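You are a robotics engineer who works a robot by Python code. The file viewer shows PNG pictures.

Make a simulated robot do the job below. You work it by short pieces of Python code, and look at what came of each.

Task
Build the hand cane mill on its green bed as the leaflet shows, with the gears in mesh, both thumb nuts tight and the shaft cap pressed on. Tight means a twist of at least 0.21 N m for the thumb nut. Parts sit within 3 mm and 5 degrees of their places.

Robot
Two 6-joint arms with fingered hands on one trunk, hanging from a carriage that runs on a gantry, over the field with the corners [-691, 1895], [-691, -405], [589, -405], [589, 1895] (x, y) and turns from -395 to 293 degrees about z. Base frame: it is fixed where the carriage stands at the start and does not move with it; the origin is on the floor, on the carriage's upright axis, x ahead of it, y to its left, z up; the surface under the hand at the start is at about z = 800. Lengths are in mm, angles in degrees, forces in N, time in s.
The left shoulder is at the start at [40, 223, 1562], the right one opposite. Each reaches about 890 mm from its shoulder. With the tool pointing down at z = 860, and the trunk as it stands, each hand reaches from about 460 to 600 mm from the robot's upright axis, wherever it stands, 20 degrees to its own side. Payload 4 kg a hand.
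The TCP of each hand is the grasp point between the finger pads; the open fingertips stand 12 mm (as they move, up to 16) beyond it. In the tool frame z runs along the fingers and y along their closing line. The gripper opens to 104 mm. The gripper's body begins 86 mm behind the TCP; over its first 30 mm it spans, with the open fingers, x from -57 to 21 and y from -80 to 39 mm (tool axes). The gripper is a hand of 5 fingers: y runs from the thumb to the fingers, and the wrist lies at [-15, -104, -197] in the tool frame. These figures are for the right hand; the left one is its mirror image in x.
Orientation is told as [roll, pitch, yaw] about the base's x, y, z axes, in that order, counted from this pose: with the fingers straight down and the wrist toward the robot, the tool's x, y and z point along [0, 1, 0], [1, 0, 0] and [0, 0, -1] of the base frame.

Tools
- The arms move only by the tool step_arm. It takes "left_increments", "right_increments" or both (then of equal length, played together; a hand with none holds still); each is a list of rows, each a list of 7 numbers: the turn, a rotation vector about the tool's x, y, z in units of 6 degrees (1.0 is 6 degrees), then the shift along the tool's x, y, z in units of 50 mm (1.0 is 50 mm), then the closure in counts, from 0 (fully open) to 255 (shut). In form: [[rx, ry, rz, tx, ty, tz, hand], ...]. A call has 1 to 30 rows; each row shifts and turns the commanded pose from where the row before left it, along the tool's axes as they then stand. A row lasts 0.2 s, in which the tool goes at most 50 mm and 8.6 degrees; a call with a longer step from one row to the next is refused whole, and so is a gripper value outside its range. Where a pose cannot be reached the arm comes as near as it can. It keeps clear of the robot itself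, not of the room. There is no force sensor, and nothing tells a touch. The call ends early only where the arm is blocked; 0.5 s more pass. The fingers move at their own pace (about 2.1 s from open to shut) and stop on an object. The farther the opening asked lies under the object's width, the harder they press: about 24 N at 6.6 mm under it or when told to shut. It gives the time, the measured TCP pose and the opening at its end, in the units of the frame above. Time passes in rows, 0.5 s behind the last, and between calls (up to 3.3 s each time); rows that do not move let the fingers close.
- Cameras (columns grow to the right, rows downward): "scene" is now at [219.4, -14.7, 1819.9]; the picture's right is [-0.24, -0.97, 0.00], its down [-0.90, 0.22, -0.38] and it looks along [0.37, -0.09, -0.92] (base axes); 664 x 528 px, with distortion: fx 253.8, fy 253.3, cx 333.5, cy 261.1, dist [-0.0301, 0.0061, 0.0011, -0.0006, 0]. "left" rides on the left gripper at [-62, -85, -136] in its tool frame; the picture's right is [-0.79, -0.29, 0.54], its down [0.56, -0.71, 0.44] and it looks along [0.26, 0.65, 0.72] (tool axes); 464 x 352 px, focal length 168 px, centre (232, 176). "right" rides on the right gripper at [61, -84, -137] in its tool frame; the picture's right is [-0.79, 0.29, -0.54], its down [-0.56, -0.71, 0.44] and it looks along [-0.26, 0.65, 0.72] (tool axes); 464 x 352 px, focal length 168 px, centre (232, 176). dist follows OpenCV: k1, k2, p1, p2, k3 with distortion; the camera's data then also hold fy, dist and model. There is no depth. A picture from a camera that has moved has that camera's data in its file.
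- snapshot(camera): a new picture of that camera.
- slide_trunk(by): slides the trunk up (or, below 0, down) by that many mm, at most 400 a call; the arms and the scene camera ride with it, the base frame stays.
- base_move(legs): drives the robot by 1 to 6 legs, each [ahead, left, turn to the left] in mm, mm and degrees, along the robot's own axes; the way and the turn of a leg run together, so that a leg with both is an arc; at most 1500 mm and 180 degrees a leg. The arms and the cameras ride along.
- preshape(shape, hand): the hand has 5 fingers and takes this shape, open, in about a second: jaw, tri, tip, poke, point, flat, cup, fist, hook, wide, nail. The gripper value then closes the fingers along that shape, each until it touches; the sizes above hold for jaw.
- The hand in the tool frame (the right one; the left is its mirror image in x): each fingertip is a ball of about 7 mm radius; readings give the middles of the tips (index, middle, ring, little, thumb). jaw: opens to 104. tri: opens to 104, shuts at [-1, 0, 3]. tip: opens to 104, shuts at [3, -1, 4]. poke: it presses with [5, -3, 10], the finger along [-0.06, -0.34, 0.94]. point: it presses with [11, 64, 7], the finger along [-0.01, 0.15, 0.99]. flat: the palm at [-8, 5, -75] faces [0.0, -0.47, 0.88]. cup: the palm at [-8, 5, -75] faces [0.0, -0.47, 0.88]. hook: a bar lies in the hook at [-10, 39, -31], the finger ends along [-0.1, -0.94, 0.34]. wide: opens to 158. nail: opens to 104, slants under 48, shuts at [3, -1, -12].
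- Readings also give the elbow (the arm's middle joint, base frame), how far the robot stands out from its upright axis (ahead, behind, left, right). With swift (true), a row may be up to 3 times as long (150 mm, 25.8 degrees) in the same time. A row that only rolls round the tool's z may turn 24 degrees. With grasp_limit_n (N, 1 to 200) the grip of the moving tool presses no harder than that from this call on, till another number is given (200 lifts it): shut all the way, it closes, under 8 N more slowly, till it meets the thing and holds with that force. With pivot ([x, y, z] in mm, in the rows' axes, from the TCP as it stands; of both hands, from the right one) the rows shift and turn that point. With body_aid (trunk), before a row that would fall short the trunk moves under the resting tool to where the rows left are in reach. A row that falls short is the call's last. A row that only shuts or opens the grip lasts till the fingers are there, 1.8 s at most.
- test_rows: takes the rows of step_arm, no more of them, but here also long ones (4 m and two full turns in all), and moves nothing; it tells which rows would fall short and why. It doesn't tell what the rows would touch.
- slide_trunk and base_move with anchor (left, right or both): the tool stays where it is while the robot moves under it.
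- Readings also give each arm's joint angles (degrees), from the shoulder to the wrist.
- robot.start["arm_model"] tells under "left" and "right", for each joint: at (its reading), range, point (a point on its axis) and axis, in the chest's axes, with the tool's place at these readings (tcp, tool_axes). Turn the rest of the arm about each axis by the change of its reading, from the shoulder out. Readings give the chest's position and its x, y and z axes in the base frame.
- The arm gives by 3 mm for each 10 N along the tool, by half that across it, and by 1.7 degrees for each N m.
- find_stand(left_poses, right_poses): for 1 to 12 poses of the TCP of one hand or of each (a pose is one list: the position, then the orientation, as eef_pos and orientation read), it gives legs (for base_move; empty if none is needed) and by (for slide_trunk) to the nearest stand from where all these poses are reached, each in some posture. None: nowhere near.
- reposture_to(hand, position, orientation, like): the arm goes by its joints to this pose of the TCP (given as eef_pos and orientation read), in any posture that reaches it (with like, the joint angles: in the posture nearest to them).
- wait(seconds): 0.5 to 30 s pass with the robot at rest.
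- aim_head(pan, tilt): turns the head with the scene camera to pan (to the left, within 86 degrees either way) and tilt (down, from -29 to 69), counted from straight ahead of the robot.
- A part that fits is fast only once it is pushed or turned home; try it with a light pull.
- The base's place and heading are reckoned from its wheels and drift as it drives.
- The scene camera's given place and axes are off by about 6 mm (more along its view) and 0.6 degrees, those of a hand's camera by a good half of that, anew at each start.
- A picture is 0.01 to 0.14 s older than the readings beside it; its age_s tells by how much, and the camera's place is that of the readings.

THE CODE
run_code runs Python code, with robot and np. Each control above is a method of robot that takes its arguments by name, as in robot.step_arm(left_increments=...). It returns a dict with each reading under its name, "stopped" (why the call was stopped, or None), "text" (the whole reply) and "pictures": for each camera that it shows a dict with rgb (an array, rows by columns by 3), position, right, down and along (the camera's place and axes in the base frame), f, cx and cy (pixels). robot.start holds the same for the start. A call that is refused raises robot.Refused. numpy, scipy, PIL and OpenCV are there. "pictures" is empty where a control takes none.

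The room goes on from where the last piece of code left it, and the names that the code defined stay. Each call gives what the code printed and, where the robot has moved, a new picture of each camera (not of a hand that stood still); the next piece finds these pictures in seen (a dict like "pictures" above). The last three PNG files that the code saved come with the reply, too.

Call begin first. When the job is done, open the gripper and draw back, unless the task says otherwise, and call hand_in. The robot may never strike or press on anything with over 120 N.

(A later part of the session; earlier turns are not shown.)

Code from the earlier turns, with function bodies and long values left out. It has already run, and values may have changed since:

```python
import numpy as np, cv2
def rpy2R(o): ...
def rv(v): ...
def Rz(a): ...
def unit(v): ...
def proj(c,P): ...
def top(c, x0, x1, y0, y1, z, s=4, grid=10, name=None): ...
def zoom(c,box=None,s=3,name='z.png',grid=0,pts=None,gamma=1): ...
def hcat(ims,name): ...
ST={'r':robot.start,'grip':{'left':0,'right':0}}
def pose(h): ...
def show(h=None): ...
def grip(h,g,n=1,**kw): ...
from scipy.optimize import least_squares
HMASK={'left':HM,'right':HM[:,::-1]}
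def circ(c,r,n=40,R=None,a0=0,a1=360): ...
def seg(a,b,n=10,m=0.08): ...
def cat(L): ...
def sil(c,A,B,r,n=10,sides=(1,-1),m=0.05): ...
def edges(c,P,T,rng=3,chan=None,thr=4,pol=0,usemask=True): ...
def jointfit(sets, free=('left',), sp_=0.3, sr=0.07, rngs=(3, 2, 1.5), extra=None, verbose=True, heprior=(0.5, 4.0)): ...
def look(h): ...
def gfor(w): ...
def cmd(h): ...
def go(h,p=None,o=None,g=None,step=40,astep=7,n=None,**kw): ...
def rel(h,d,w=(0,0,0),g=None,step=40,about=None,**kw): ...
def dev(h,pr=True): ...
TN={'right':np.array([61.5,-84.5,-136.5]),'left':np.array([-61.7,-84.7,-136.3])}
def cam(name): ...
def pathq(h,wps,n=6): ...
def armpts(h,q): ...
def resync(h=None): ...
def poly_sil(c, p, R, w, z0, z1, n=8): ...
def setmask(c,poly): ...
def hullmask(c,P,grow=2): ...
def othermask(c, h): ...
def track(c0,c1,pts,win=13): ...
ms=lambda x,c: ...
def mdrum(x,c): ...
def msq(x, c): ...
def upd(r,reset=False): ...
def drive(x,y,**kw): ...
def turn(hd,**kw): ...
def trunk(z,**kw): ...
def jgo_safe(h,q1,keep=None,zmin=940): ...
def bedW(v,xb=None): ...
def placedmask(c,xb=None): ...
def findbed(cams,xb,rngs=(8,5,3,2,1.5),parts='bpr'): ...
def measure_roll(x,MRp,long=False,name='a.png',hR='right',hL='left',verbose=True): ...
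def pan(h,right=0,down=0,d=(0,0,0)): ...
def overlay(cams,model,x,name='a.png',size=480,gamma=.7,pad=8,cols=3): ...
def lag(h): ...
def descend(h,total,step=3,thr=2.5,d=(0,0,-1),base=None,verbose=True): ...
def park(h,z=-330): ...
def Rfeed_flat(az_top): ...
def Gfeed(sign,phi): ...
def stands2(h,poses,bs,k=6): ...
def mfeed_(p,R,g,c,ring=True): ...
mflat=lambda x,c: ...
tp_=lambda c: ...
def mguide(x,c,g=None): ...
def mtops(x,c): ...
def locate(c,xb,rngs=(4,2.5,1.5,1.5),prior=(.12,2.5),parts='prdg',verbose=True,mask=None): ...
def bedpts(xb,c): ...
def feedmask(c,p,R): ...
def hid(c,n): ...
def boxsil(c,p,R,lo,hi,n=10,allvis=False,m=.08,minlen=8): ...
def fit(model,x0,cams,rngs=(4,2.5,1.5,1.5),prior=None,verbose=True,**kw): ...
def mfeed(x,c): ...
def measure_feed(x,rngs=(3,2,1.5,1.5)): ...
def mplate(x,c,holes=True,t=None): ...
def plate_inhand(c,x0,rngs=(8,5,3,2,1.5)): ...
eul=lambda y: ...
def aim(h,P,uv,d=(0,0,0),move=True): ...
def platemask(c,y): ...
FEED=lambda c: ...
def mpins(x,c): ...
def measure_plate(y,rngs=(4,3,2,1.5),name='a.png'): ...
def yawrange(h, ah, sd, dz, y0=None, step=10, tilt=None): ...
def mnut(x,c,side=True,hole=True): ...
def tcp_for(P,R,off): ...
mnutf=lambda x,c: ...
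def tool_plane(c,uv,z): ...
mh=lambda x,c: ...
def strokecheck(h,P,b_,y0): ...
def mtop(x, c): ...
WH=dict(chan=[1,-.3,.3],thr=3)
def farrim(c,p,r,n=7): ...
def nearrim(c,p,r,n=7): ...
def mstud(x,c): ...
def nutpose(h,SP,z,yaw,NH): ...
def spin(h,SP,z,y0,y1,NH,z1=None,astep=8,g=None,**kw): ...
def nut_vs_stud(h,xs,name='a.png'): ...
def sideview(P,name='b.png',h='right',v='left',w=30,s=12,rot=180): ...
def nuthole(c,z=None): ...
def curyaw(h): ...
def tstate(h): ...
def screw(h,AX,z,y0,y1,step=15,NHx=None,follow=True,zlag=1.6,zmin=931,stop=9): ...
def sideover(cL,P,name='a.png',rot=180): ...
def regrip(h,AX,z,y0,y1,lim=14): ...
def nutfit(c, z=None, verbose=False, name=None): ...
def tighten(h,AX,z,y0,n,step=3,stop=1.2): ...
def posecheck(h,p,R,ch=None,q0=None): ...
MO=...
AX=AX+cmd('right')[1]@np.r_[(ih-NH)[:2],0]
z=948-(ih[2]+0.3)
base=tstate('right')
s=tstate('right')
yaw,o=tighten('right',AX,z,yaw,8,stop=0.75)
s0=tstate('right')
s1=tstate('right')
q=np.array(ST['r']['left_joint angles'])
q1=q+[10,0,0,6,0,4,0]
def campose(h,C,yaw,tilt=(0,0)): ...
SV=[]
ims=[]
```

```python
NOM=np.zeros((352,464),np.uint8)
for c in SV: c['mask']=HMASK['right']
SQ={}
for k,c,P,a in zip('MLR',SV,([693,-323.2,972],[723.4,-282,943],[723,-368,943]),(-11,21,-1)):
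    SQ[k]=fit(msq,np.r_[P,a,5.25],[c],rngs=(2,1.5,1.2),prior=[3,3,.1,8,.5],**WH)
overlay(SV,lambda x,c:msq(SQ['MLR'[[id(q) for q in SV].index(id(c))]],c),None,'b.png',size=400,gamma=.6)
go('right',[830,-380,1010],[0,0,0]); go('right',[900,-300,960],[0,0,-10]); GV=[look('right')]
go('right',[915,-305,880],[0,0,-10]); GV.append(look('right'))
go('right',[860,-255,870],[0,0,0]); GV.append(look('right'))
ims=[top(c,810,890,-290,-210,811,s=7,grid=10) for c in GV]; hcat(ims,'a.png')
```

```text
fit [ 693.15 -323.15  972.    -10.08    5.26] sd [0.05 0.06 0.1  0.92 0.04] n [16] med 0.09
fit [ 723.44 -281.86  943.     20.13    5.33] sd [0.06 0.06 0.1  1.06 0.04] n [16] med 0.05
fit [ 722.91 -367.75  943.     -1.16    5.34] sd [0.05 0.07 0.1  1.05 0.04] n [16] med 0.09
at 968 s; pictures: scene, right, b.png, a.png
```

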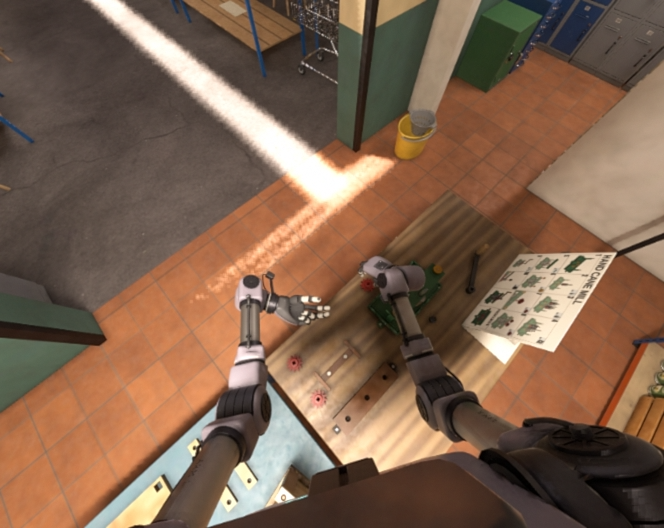

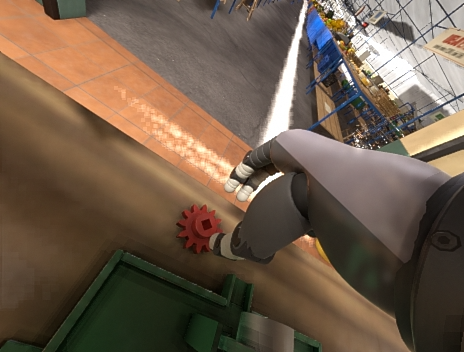

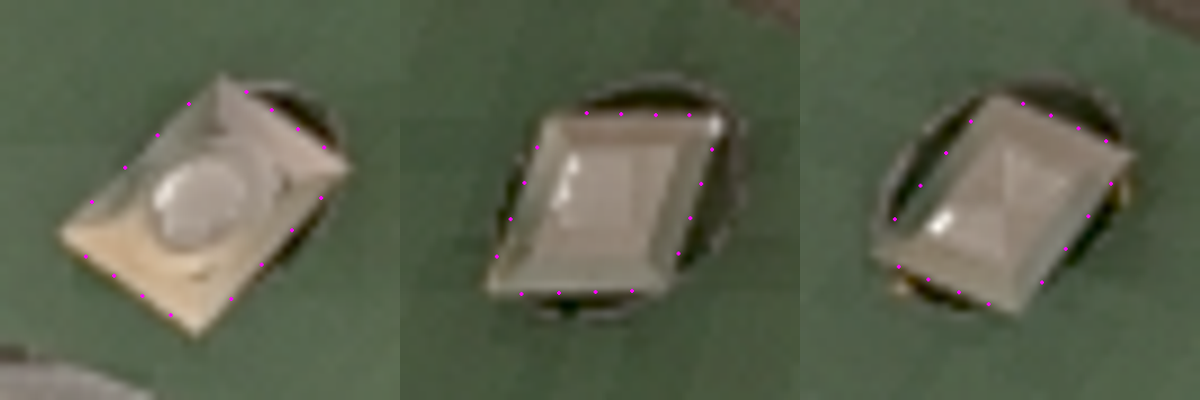

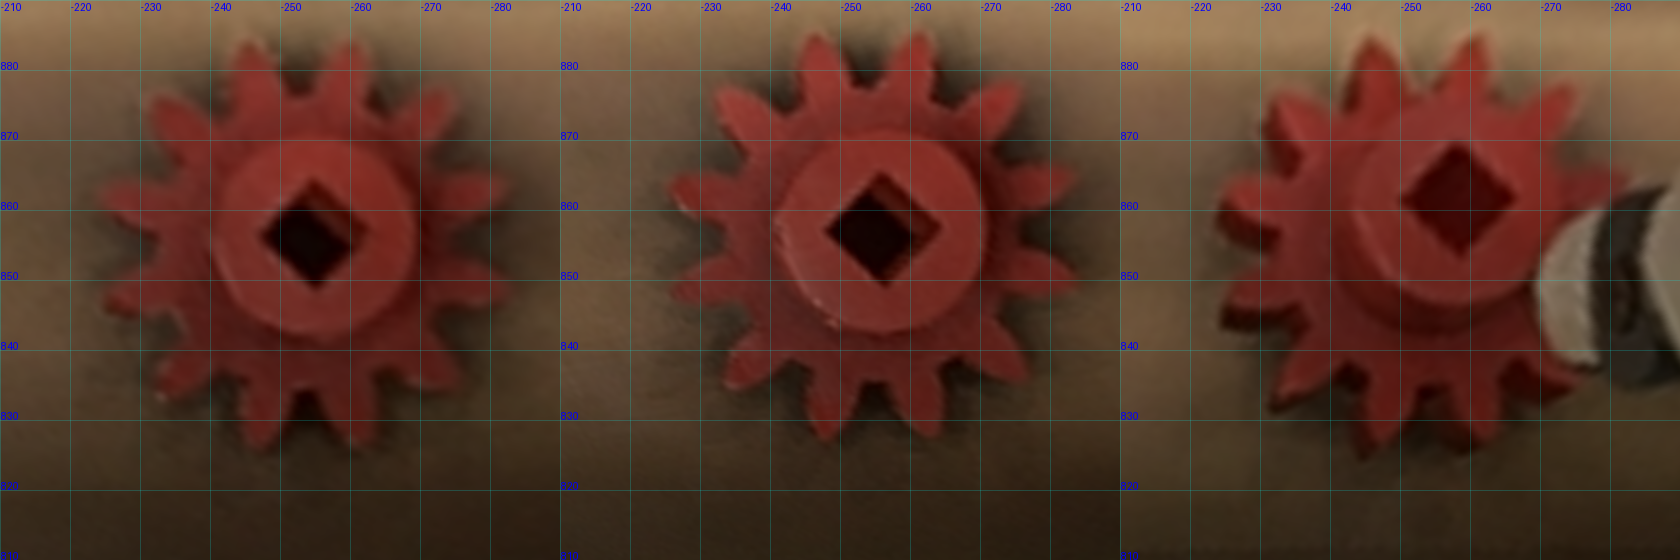

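```python
GP=dict(hh=10.,rh=14.,w=5.6,t=[3.4,3.0,1.6])
def mgear(x,c,parts='thw',g=None,R=None):
    # x: centre of the teeth's top face, spin ; optional tilt rx, ry
    p=np.array(x[:3]); g=g or GP
    if R is None: R=(rv([x[4],x[5],0]) if len(x)>4 else np.eye(3))@Rz(x[3])
    P=[];T=[]
    if 't' in parts:
        rr=np.array([22.8,25.5,28.2]); t=np.array(g['t']); sl=np.gradient(t,rr)
        for k in range(12):
            Q=R@Rz(30*k)
            for s in(1,-1):
                P.append(np.c_[rr,s*t,0*t]@Q.T+p); T.append(np.array([unit([1,s*a,0]) for a in sl])@Q.T)
    M=[(np.concatenate(P),np.concatenate(T))] if P else []
    ph=p+R[:,2]*g['hh']
    if 'h' in parts: M.append(circ(ph,g['rh'],28,R))
    if 'w' in parts:
        K=[ph+R@np.array(k)*g['w'] for k in[[1,1,0],[-1,1,0],[-1,-1,0],[1,-1,0]]]; M+=[seg(K[i],K[(i+1)%4],4,.2) for i in range(4)]
    return cat(M)
def mgear_full(x,c): return mgear(x[:4],c,g=dict(hh=x[4],rh=x[5],w=x[6],t=x[7:10]))
RD=dict(chan=[1,-.6,-.3],thr=2)
for c in GV: setmask(c,MO)
_,X,CC=jointfit([dict(cams=GV,items=[(mgear_full,[856,-254.5,811,45,10,14,5.6,3.4,3,1.6],[3,3,3,3,4,1,1,1,1,1],RD)])],free=(),sp_=0.7,rngs=(2.5,2,1.5,1.2))
xg=X[0][0]; print(xg); overlay(CC[0],mgear_full,xg,'a.png',size=560,gamma=.55,cols=3)
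cL=cam('left'); u,v=proj(cL,xg[:3]); a=zoom(cL,(u-25,v-25,u+25,v+25),14,None,gamma=.55).rotate(180)
u,v=proj(cL,[837,141,811]); b_=zoom(cL,(u-45,v-45,u+45,v+45),8,None,gamma=.55).rotate(180); hcat([a,b_],'b.png')
```

```text
med 0.10654826998898095
[[ 0.02  0.02 -0.01  0.47 -0.28  0.3 ]
 [-0.02 -0.02  0.01 -0.41  0.21 -0.52]
 [ 0.   -0.    0.   -0.04  0.09  0.23]]
[ 855.79 -254.    810.98   46.52   13.08   13.71    5.46    3.56    3.03    1.96]
at 968 s; pictures: a.png, b.png
```

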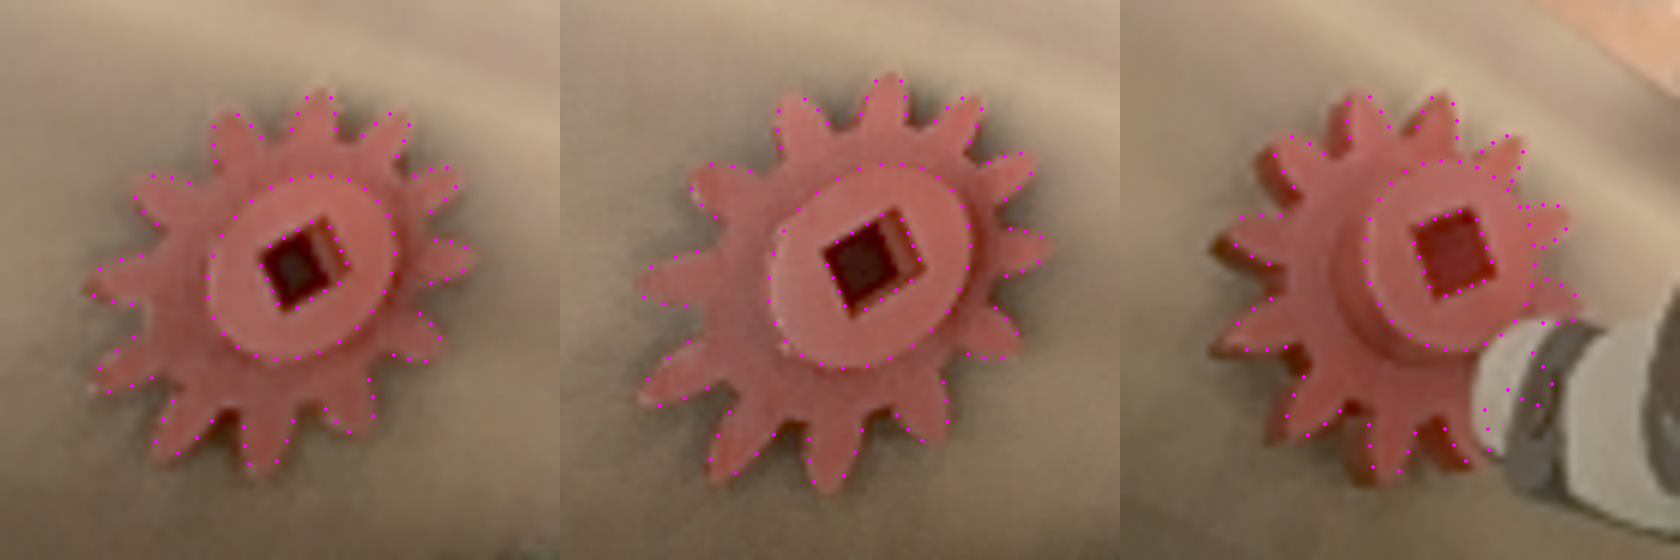

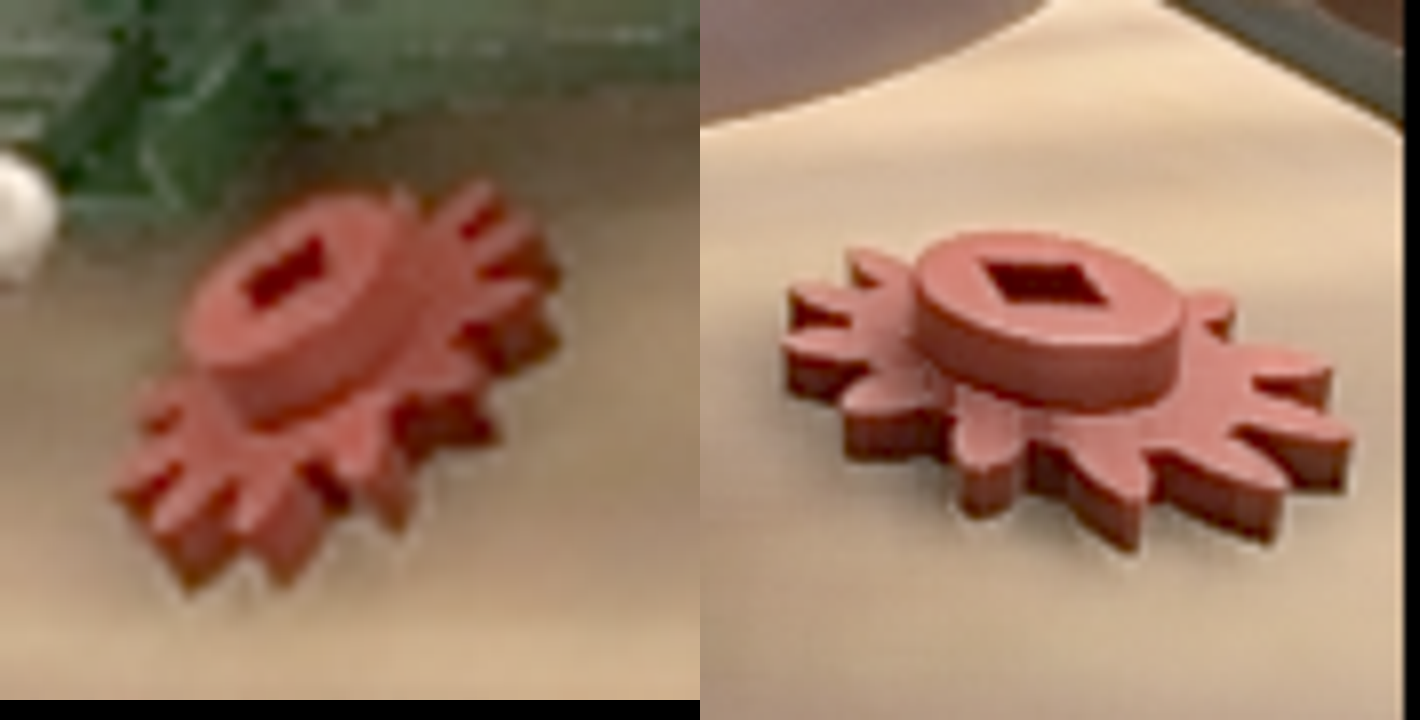

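```python
GP=dict(hh=12.8,rh=13.75,w=5.5,t=[3.55,3.0,1.9]); G=xg[:4].copy()
def gearfit(c,G,prior=(3,3,.3,3),mask=None,rngs=(2.5,2,1.5,1.2),name=None,parts='thw',verbose=True):
    cm=setmask(dict(c),MO if mask is None else mask); m=lambda x,c:mgear(x,c,parts)
    x=fit(m,G,[cm],rngs=rngs,prior=prior,verbose=verbose,**RD); p,R=c['tcp']; Rg=(rv([x[4],x[5],0]) if len(x)>4 else np.eye(3))
    ih=R.T@(x[:3]+Rg[:,2]*GP['hh']-p)
    if name: overlay([c],lambda x,c:(np.r_[m(x,c)[0],tp_(c)[[0,1,4]]],None),x,name,size=800,gamma=.55)
    return x,ih
R=rpy2R([0,0,-10]); pathq('right',[(G[:3]+[0,0,12.5],R)],3)
go('right',G[:3]+[0,0,13+25]-R@[-1,0.5,0],R,g=gfor(42),step=12); c=look('right'); G,ih=gearfit(c,G); print(ih)
b=lag('right'); d=ih-[-1,0.5,0]; rel('right',R@[d[0],d[1],0]); descend('right',d[2]-4,5,2,base=b); c=look('right'); G,ih=gearfit(c,G,name='a.png'); print(ih,lag('right'))
```

```text
[  2  -1  80  19 -50 -35] 0.0 | [  2  -2  77  17 -46 -32] 0.0 | [  2  -2  73  15 -41 -29] 0.0 | 
fit [ 856.65 -254.37  811.22   46.41] sd [0.13 0.14 0.28 0.14] n [91] med 0.14
[-0.08  1.49 24.62]
descend (travel, held back) [(5, -0.2), (10, 0.5), (15, -0.3), (20, -0.7), (np.float64(20.6), -0.8)] lateral [-0.61  0.13  0.  ] cmd [ 856.61 -252.2   828.36]
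fit [ 856.32 -254.3   811.47   46.48] sd [0.15 0.15 0.27 0.18] n [75] med 0.16
[-0.69  0.75  3.17] [-1.24 -2.28 -1.08]
at 973 s; pictures: scene, right, a.png
```

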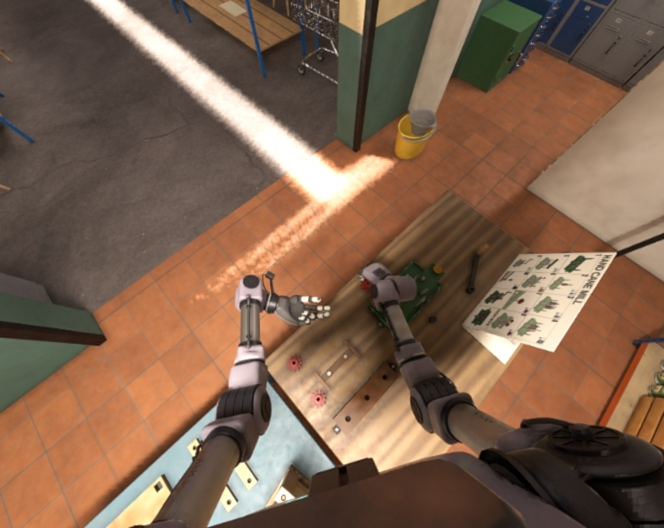

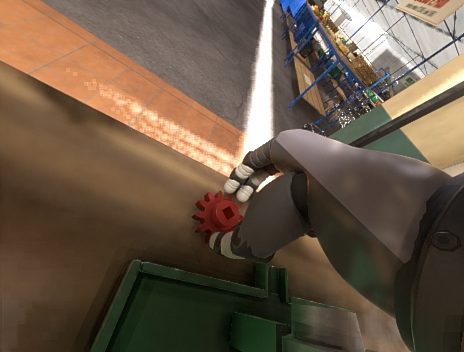

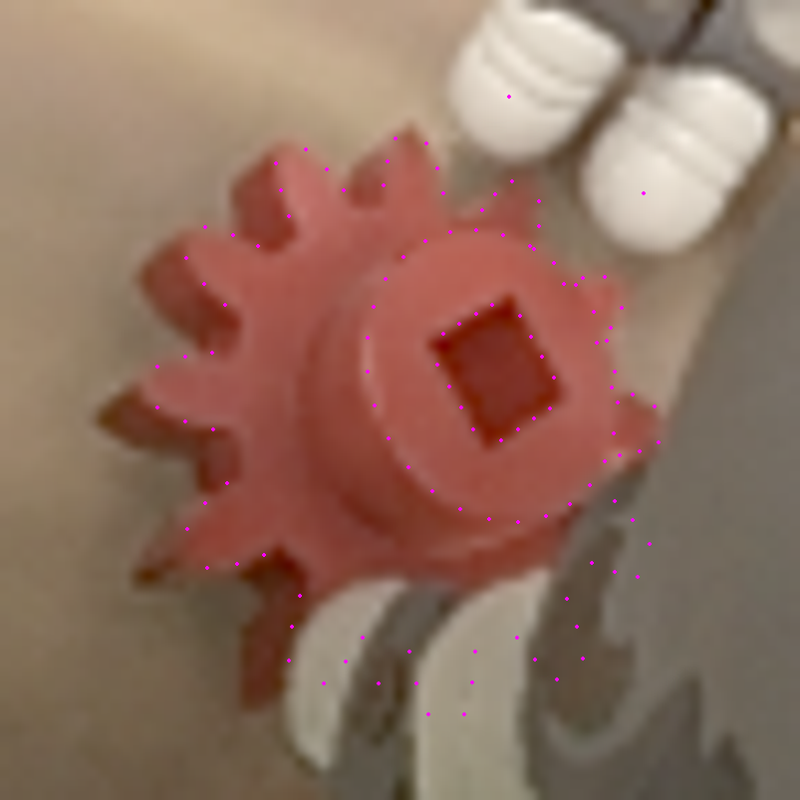

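```python
b=lag('right'); descend('right',3.6,1.2,1.5,base=b); grip('right',gfor(34)); grip('right',255,grasp_limit_n=16); dev('right'); print(ST['r']['right_fingertips'])
c=look('right'); MG=[[(244,213),(250,200),(236,200),(232,196),(220,195),(232,165),(275,125),(464,140),(464,352),(390,352),(320,240),(262,266),(208,255),(210,222),(216,218),(234,219)]]
G0,ih=gearfit(c,np.r_[G,0,0],prior=(3,3,3,4,3,3),mask=MG); print(ih)
rel('right',[0,0,16],step=8); rel('right',[0,0,40],step=15); c=look('right'); dev('right')
G1,ih=gearfit(c,G0+[0,0,56,0,0,0],prior=(3,3,3,4,3,3),mask=MG,name='a.png'); print(ih)
cL=cam('left'); u,v=proj(cL,G1[:3]); zoom(cL,(u-25,v-25,u+25,v+25),14,None,gamma=.55,pts=mgear(G1,cL)[0]).rotate(180).save('b.png')
```

```text
descend (travel, held back) [(1.2, 0.4), (2.4, 0.2), (3.6, 1.0)] lateral [0.68 0.22 0.  ] cmd [ 856.61 -252.2   824.76]
cmd [ 856.61 -252.2   824.76] meas-cmd [-1.21 -0.6  -1.06] fk-cmd [-1.28 -2.18 -1.18] rot [-0.1   0.02  0.1 ] w 20.8
[[7.2, 16.4, 4.2], [-8.8, 16.5, 3.1], [-25.9, -6.9, -62.3], [-41.9, -9.9, -66.4], [0.1, -17.7, 3.6]]
fit [ 856.45 -254.29  811.71   47.16   -1.69    0.15] sd [0.44 0.45 0.79 0.35 0.61 0.53] n [54] med 0.1
[-0.92  1.21 -0.71]
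cmd [ 856.61 -252.2   880.76] meas-cmd [-0.51 -0.5  -0.26] fk-cmd [-1.22 -1.22 -0.4 ] rot [-0.1   0.02  0.1 ] w 20.5
fit [ 855.16 -254.77  869.27   43.53   -4.78    5.54] sd [0.44 0.45 0.78 0.32 0.54 0.55] n [57] med 0.16
[-0.64  0.52 -1.38]
at 980 s; pictures: scene, right, a.png, b.png
```

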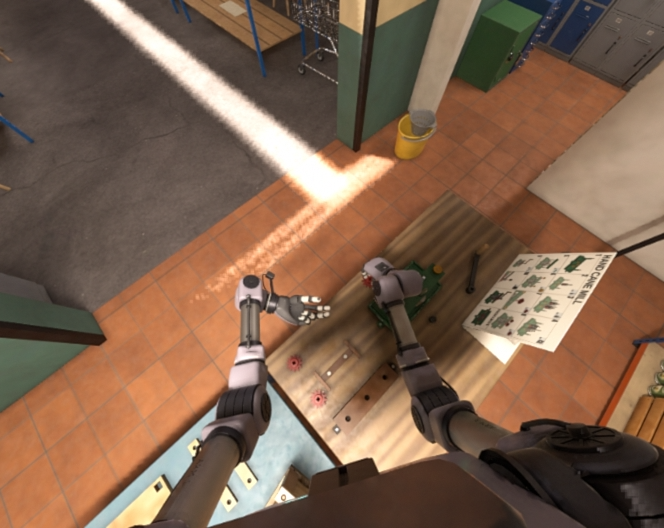

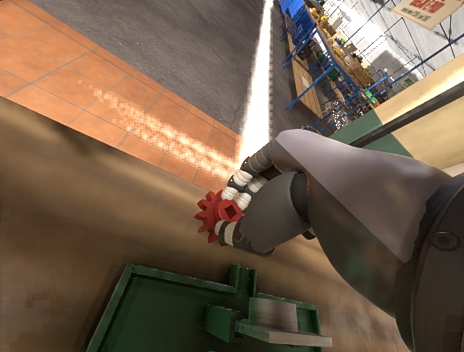

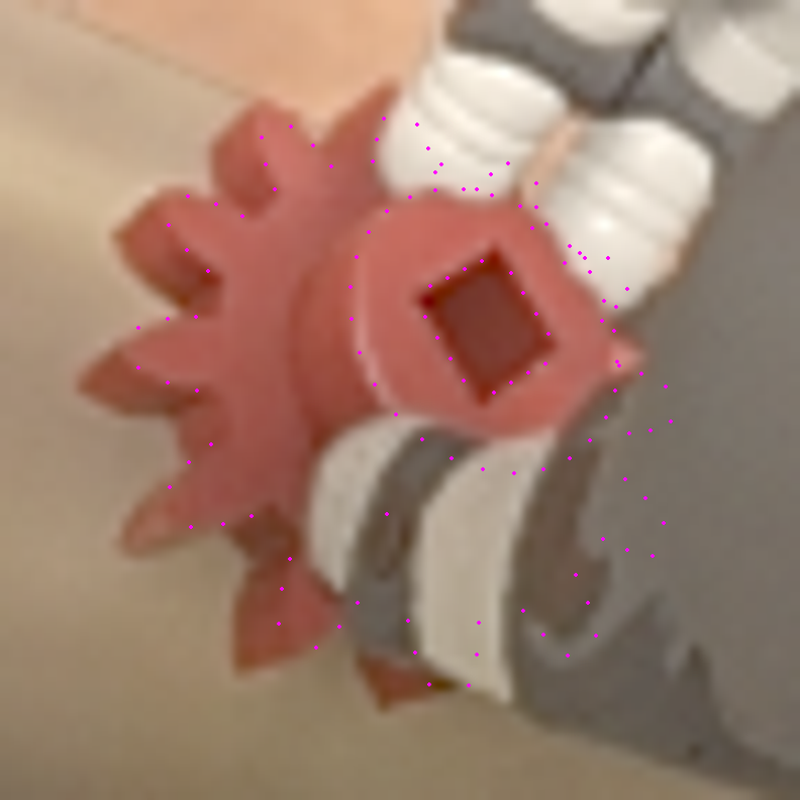

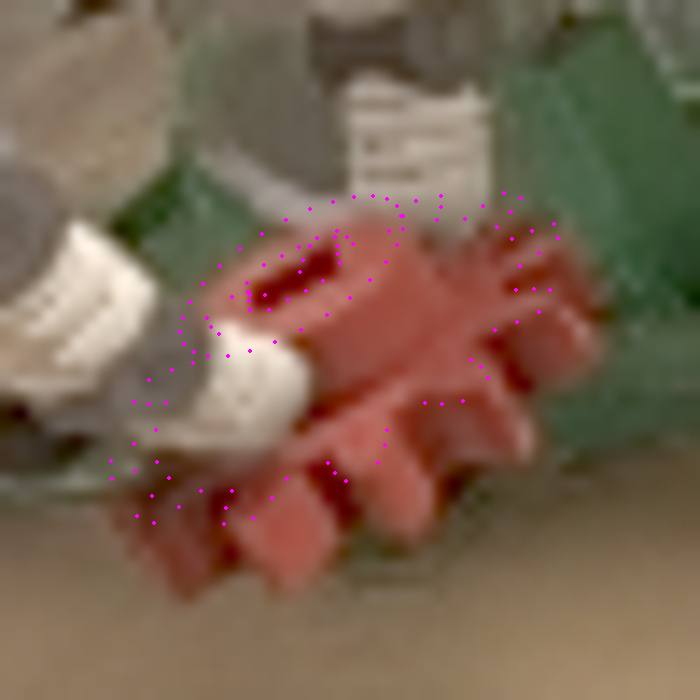

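```python
open('lib17.py','w').write('''
GS=dict(rr=[20.6,23.,25.6,28.,30.1],t=[3.5,3.5,2.95,1.95,0.7],th=10.,hh=12.8,rh=13.75,w=5.5)
def gear_outline(g):
    rr=np.array(g['rr']); t=np.array(g['t']); one=np.r_[np.c_[rr,-t],np.c_[rr[::-1],t[::-1]]]
    return np.concatenate([one@Rz(30*k)[:2,:2].T for k in range(12)])
def gearR(x): return (rv([x[4],x[5],0]) if len(x)>4 else np.eye(3))@Rz(x[3])
def gear_cand(x,g):
    O=gear_outline(g); N=np.roll(O,-1,0); R=gearR(x); p=np.array(x[:3]); P=[];T=[]
    d=N-O; d/=np.linalg.norm(d,axis=1,keepdims=True)
    for z in(0,-g['th']): P.append(np.c_[(O+N)/2,np.full(len(O),z)]); T.append(np.c_[d,0*O[:,0]])
    idx=[i for i in range(len(O)) if i%10 in(2,3,4,5,6,7)]
    for z in(-.3,-.7): P.append(np.c_[O[idx],np.full(len(idx),z*g['th'])]); T.append(np.tile([0,0,1.],(len(idx),1)))
    a,b=circ([0,0,g['hh']],g['rh'],32); P.append(a); T.append(b)
    return np.concatenate(P)@R.T+p,np.concatenate(T)@R.T
def gear_mask(x,c,g,s=6):
    O=gear_outline(g); R=gearR(x); p=np.array(x[:3]); W=lambda Q,z:proj(c,np.c_[Q,np.full(len(Q),z)]@R.T+p)
    A=W(O,0); B=W(O,-g['th']); H=circ([0,0,0],g['rh'],32)[0][:,:2]; Hh=np.r_[W(H,0),W(H,g['hh'])]
    lo=np.floor(np.r_[A,B,Hh].min(0))-4; hi=np.ceil(np.r_[A,B,Hh].max(0))+4; m=np.zeros((int((hi-lo)[1]*s),int((hi-lo)[0]*s)),np.uint8); I=lambda Q:np.round((Q-lo)*s).astype(np.int32)
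    cv2.fillPoly(m,[I(A)],1); cv2.fillPoly(m,[I(B)],1)
    for i in range(len(O)): j=(i+1)%len(O); cv2.fillPoly(m,[I(np.array([A[i],A[j],B[j],B[i]]))],1)
    cv2.fillConvexPoly(m,cv2.convexHull(I(Hh)),1)
    return lambda uv: m[np.clip(I(uv)[:,1],0,m.shape[0]-1),np.clip(I(uv)[:,0],0,m.shape[1]-1)]
def gear_sel(x,c,g):
    P,T=gear_cand(x,g); M=gear_mask(x,c,g); uv=proj(c,P); t=proj(c,P+T*.1)-uv; L=np.linalg.norm(t,axis=1); t/=L[:,None]+1e-12; n=np.stack([t[:,1],-t[:,0]],1)
    a=M(uv+n*.35)|M(uv+n*1.0)|M(uv+n*1.6); b=M(uv-n*.35)|M(uv-n*1.0)|M(uv-n*1.6)
    sel=((a==0)|(b==0))&(L>.015); sg=np.where(a==0,-1,1)   # after flip, redness rises along +n
    return sel,sg
def gear_hole(x,c,g):
    R=gearR(x); ph=np.array(x[:3])+R[:,2]*g['hh']; K=[ph+R@np.array(k)*g['w'] for k in[[1,1,0],[-1,1,0],[-1,-1,0],[1,-1,0]]]
    return cat([seg(K[i],K[(i+1)%4],5,.2) for i in range(4)])
def gfit(cams,x0,prior,rngs=(3,2,1.5,1.2),shift=None,geo=False,hole=True,name=None,verbose=True,size=800):
    # cams: list; shift: per camera prior (mm) of a free translation
    x0=np.array(x0,float); n=len(x0); shift=shift or [0.01]*len(cams); g0=np.r_[GS['t'],GS['rr'][0],GS['rr'][-1],GS['th'],GS['hh'],GS['w']]
    y0=np.r_[x0,np.zeros(3*len(cams)),g0 if geo else []]; pr=np.r_[prior,np.repeat(shift,3),np.ones(len(g0))*1. if geo else []]; y=y0.copy()
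    def G_(y):
        if not geo: return GS
        v=y[-10:]; return dict(GS,t=list(v[:5]),rr=[v[5]]+GS['rr'][1:4]+[v[6]],th=v[7],hh=v[8],w=v[9])
    C_=lambda y,i: dict(cams[i],position=cams[i]['position']+y[n+3*i:n+3*i+3])
    for rng in rngs:
        E=[]
        for i in range(len(cams)):
            c=C_(y,i); sel,sg=gear_sel(y[:n],c,G_(y)); P,T=gear_cand(y[:n],G_(y))
            e,nn,ok=edges(c,P[sel],T[sel]*sg[sel,None],rng,chan=[1,-1.17,0],thr=2.5,pol=1); H=edges(c,*gear_hole(y[:n],c,G_(y)),rng,chan=[.5,.4,.1],thr=4) if hole and c.get('hole',True) else None
            E.append((sel,e,nn,ok,H))
        def f(y):
            P=gear_cand(y[:n],G_(y))[0]; out=[]
            for i,(sel,e,nn,ok,H) in enumerate(E):
                c=C_(y,i); out.append(((proj(c,P[sel])-e)*nn).sum(1)[ok])
                if H is not None: out.append(((proj(c,gear_hole(y[:n],c,G_(y))[0])-H[0])*H[1]).sum(1)[H[2]])
            return np.concatenate(out)
        def g(y):
            r=f(y)/max(.3,rng/6); return np.r_[np.sign(r)*np.sqrt(2*np.log1p(r*r/2)),(y-y0)/pr]
        s=least_squares(g,y,method='lm',max_nfev=400); y=s.x
    sd=np.sqrt(np.diag(np.linalg.inv(s.jac.T@s.jac)))
    if verbose: print('gear',y[:n],'sd',sd[:n],'n',[int(e[3].sum()) for e in E],'med',np.round(np.median(abs(f(y))),2),'shifts',y[n:n+3*len(cams)] if max(shift)>.05 else '')
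    if name:
        cs=[C_(y,i) for i in range(len(cams))]; PP={id(c):np.r_[gear_cand(y[:n],G_(y))[0][e[0]][e[3]],gear_hole(y[:n],c,G_(y))[0]] for c,e in zip(cs,E)}
        overlay(cs,lambda x,c:(PP[id(c)],None),None,name,size=size,gamma=.55)
    return (y[:n],G_(y)) if geo else y[:n]
''')
exec(open('lib17.py').read())
xg2,g2=gfit(GV,xg[:4],[3,3,3,3],shift=[.7]*3,geo=True,name='a.png',size=560); print(g2)
```

```text
gear [ 856.   -254.29  810.06   46.62] sd [0.44 0.44 1.11 0.05] n [174, 176, 110] med 0.11 shifts [ 0.68 -0.47  0.35 -0.54  0.48 -0.1  -0.15  0.01 -0.19]
{'rr': [np.float64(21.311535316000242), 23.0, 25.6, 28.0, np.float64(29.65272446493852)], 't': [np.float64(3.2297162143388967), np.float64(3.515777645436601), np.float64(2.930597876332372), np.float64(2.0228867818023173), np.float64(1.027361549321637)], 'th': np.float64(7.121629684912624), 'hh': np.float64(13.291117599912475), 'rh': 13.75, 'w': np.float64(5.58078437248755)}
at 980 s; pictures: a.png
```

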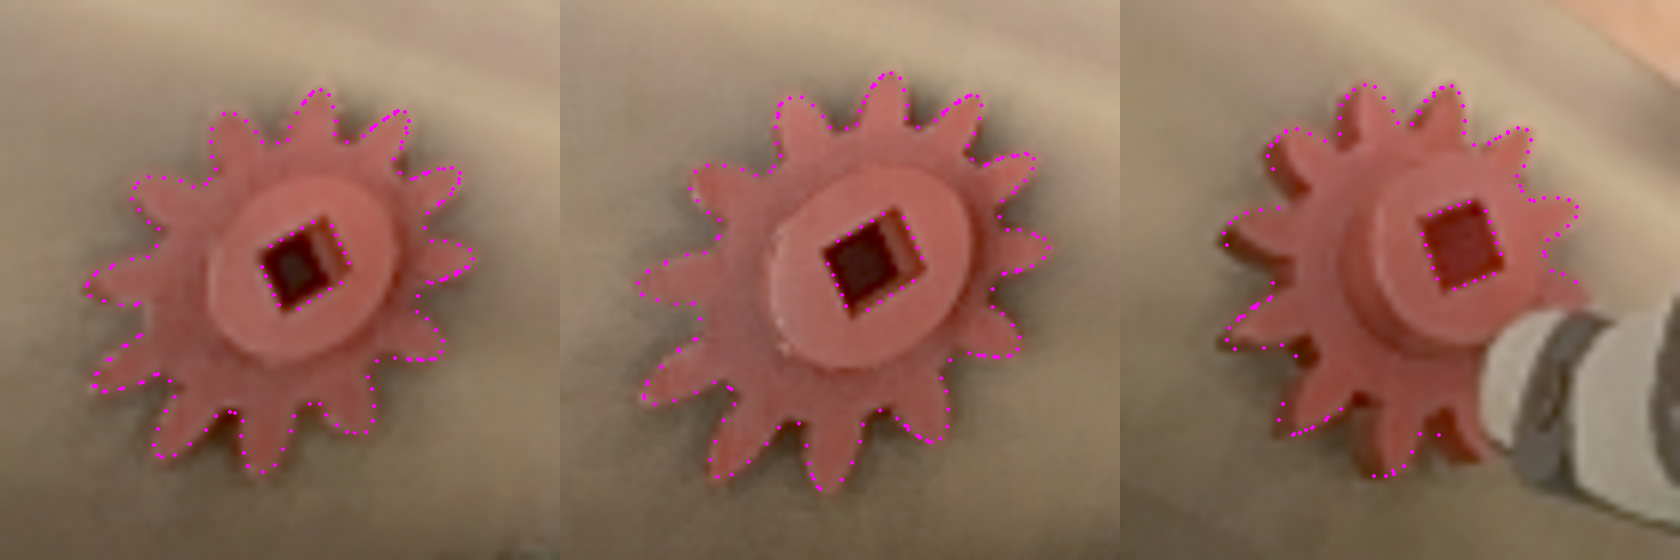

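```python
GS.update(rr=[21.2,23.,25.6,28.,29.8],t=[3.3,3.5,2.95,2.0,0.95],hh=13.0,w=5.55)
MG=[[(244,213),(250,200),(238,203),(233,197),(220,196),(221,186),(232,165),(275,125),(464,140),(464,352),(390,352),(320,240),(262,262),(236,248),(216,242),(212,232),(213,221),(220,218),(234,220)]]
def fingermask(c,h,r=9.5,back=(22,-22)):
    p,R=pose(h); T=np.array(ST['r'][h+'_fingertips']); m=np.zeros((352,464),np.uint8); U=np.array([[1,0,0],[-1,0,0],[0,1,0],[0,-1,0],[0,0,1],[0,0,-1]]+[[a,b_,d] for a in(.58,-.58) for b_ in(.58,-.58) for d in(.58,-.58)])
    for i in(0,1,4):
        t=T[i]; s=1 if i<4 else -1; t=t+[0,2*s,0]; bk=t+[0,s*back[0],back[1]]
        m|=hullmask(c,np.r_[t+U*(r if i==4 else r-1.5),bk+U*(r+1)]@R.T+p,1)
    return m
def heldgear(x0,name='a.png',h='right',v='left',prior=(3,3,3,5,6,6),rngs=(4,3,2,1.5,1.2),useleft=True):
    c=setmask(look(h),MG); cams=[c]; sh=[.01]
    if useleft: cL=cam(v); cL['mask']=HMASK[v]|fingermask(cL,h); cL['hole']=False; cams.append(cL); sh.append(3)
    x=gfit(cams,x0,prior,rngs=rngs,shift=sh,name=name,size=700); p,R=c['tcp']; ih=R.T@(x[:3]+gearR(x)[:,2]*GS['hh']-p); print('hub top in hand',ih)
    return x,c
x,c=heldgear(G0*[1,1,1,1,0,0]+[0,0,56,0,0,0])
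```

```text
gear [ 856.86 -254.25  867.5    45.34   -0.48    1.01] sd [0.18 0.16 0.38 0.22 0.35 0.36] n [63, 55] med 0.17 shifts [-0.    0.    0.   -0.22 -1.83 -0.86]
hub top in hand [-0.85  1.26  0.09]
at 980 s; pictures: scene, a.png
```

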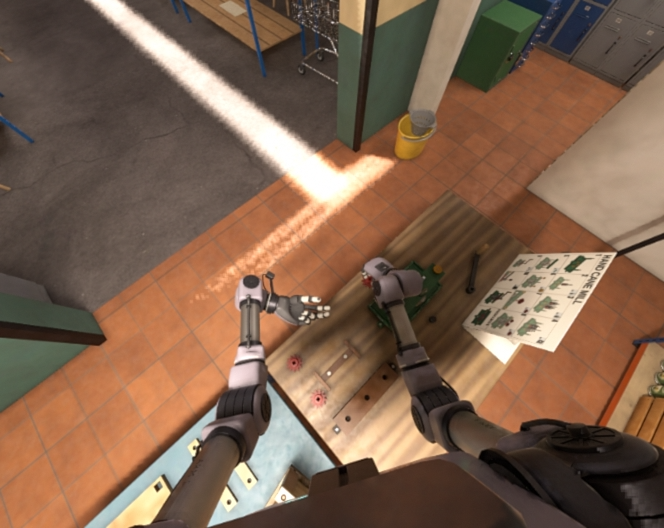

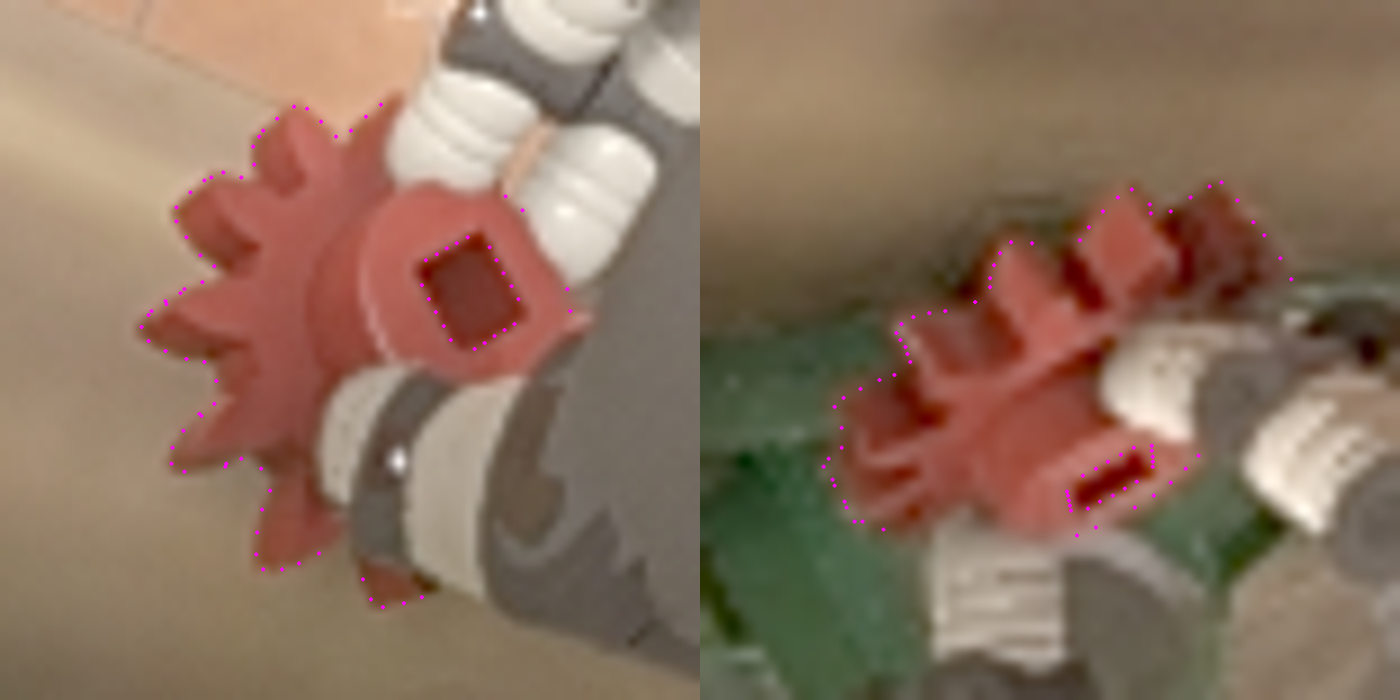

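```python
def held(c,x):  # gear pose in the tool frame
    p,R=c['tcp']; return R.T@(np.array(x[:3])-p),R.T@gearR(x)
def unheld(h,H,meas=True):
    p,R=pose(h) if meas else cmd(h); Rg=R@H[1]; a=Rg[:,2]; w=np.cross([0,0,1],a); w=np.degrees(w); S=rv(w).T@Rg
    return np.r_[p+R@H[0],np.degrees(np.arctan2(S[1,0],S[0,0])),w[:2]]
def gearto(h,H,P,spin_,off=0,**kw):
    R=Rz(spin_)@H[1].T; return go(h,np.array(P,float)-R@H[0]-off,R,**kw)
HG=held(c,x); print(unheld('right',HG))
rel('right',[0,0,160],step=20); gearto('right',HG,[740,-335,1030],80,step=20,astep=5); c1=look('right')
gearto('right',HG,[693.2,-323.2,1022],80,step=15); x,c2=heldgear(unheld('right',HG),'a.png'); HG=held(c2,x); dev('right')
def mshaftM(x,c):
    p=np.array(x[:3]); R=Rz(x[3])
    return cat(poly_sil(c,p,R,5.25,-48,-4,10)+[sil(c,p+[0,0,5],p+[0,0,14],3.5,4)])
cL=cam('left'); ims=[]
for c in(c1,c2,cL):
    u,v=proj(c,[693,-323,965]); pts=mshaftM(SQ['M'],c)[0]; pts=pts[(pts-c['position'])@c['along']>0]; ims.append(zoom(c,(u-35,v-35,u+35,v+35),8,None,gamma=.55,pts=pts))
hcat(ims,'b.png')
```

```text
[ 856.96 -253.96  867.41   45.34   -0.48    1.01]
gear [ 693.11 -324.08 1021.73   80.91   -0.76    0.49] sd [0.25 0.07 0.37 0.19 0.17 0.18] n [57, 158] med 0.09 shifts [-0.   -0.    0.    0.69  1.54 -0.43]
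hub top in hand [-1.08  1.54 -0.29]
cmd [ 691.7  -322.96 1035.08] meas-cmd [-0.2  -0.94 -0.28] fk-cmd [ 0.19 -1.   -0.99] rot [-0.18  0.04 -0.16] w 20.2
at 986 s; pictures: scene, right, a.png, b.png
```

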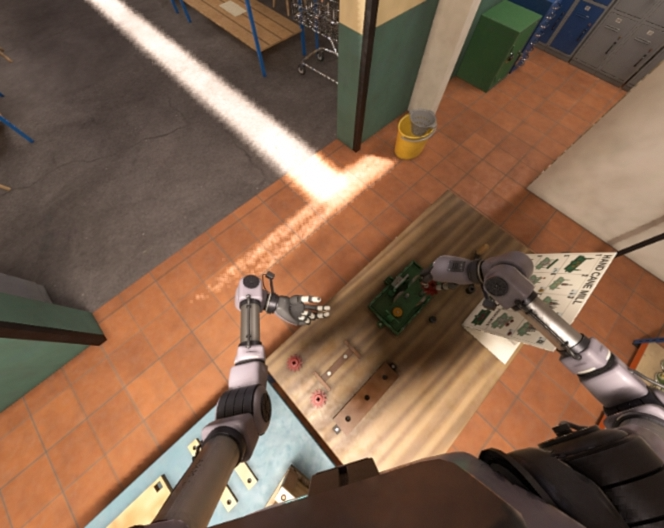

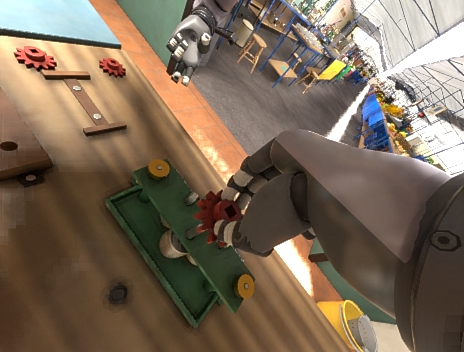

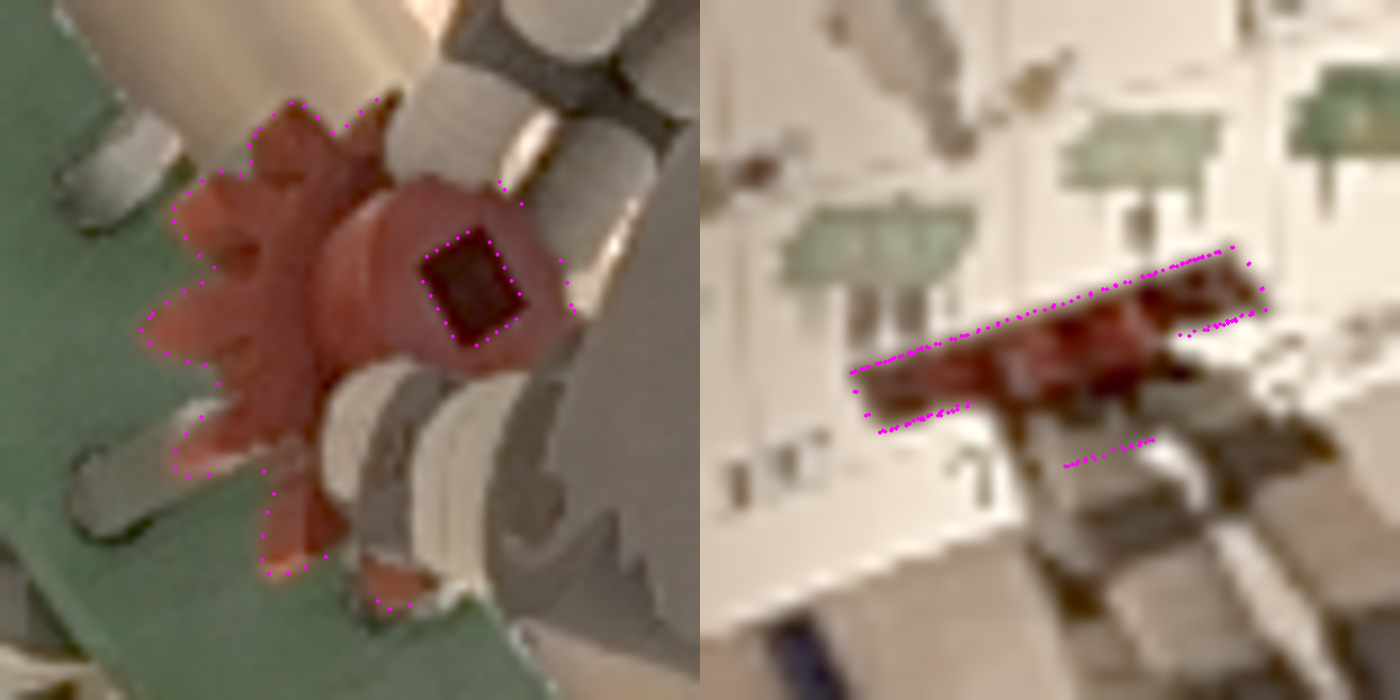

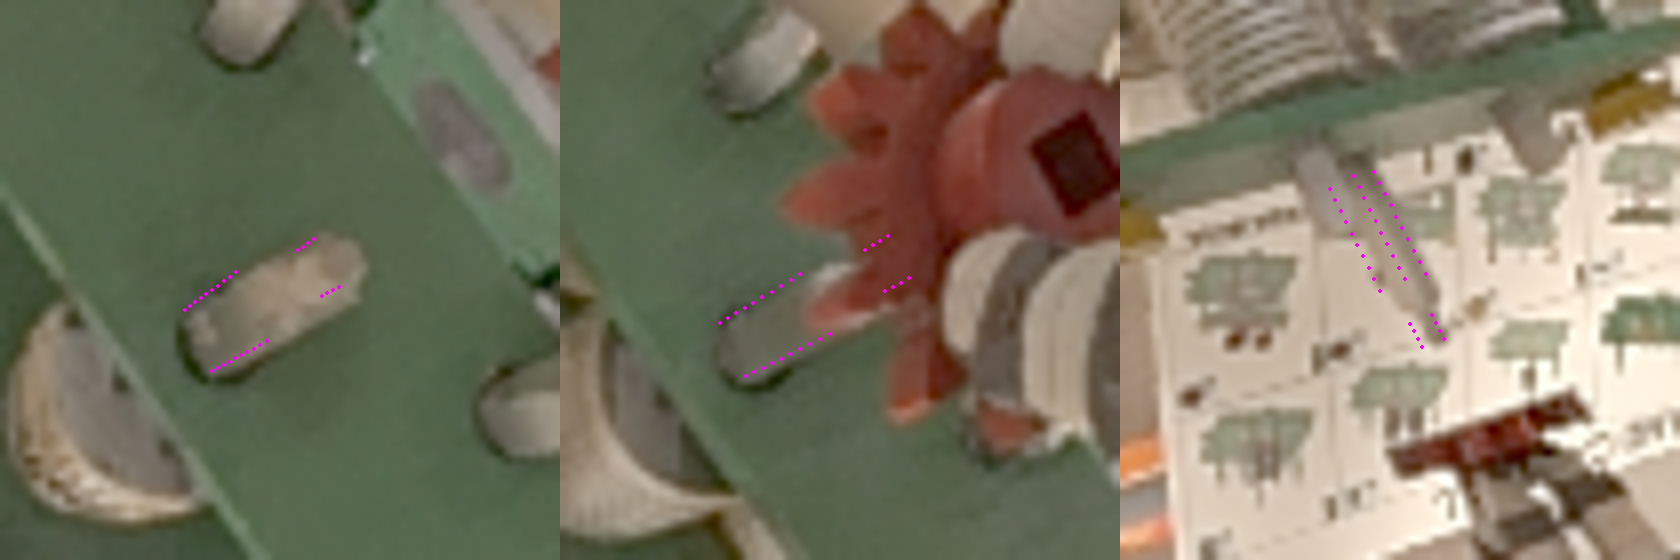

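```python
o=lag('right'); gearto('right',HG,[693.3,-323.6,1006],80,off=o,step=8); look('right'); b=lag('right'); print(unheld('right',HG),b)
s,e=descend('right',36,3,1.8,base=b); x,c=heldgear(unheld('right',HG),'a.png'); dev('right')
```

```text
[ 692.44 -321.66 1006.92   80.22    0.03   -0.03] [-0.36 -0.38 -0.38]
descend (travel, held back) [(3, 0.5), (6, -1.2), (9, -0.5), (12, -0.2), (15, 0.7), (18, 0.3), (21, -0.6), (24, 0.3), (27, 0.6), (30, -0.6), (33, 1.0), (36, 0.1)] lateral [-0.18 -0.52  0.  ] cmd [ 691.35 -322.32  983.46]
gear [ 692.86 -324.1   971.56   80.09   -1.25   -2.28] sd [0.26 0.07 0.39 0.21 0.3  0.3 ] n [62, 63] med 0.15 shifts [-0.   -0.   -0.    2.59  1.72  0.75]
hub top in hand [-0.9   0.52 -0.91]
cmd [ 691.35 -322.32  983.46] meas-cmd [-0.35 -0.78  0.14] fk-cmd [-0.69 -0.97 -0.39] rot [-0.24 -0.15  0.21] w 20.3
at 995 s; pictures: scene, right, a.png
```

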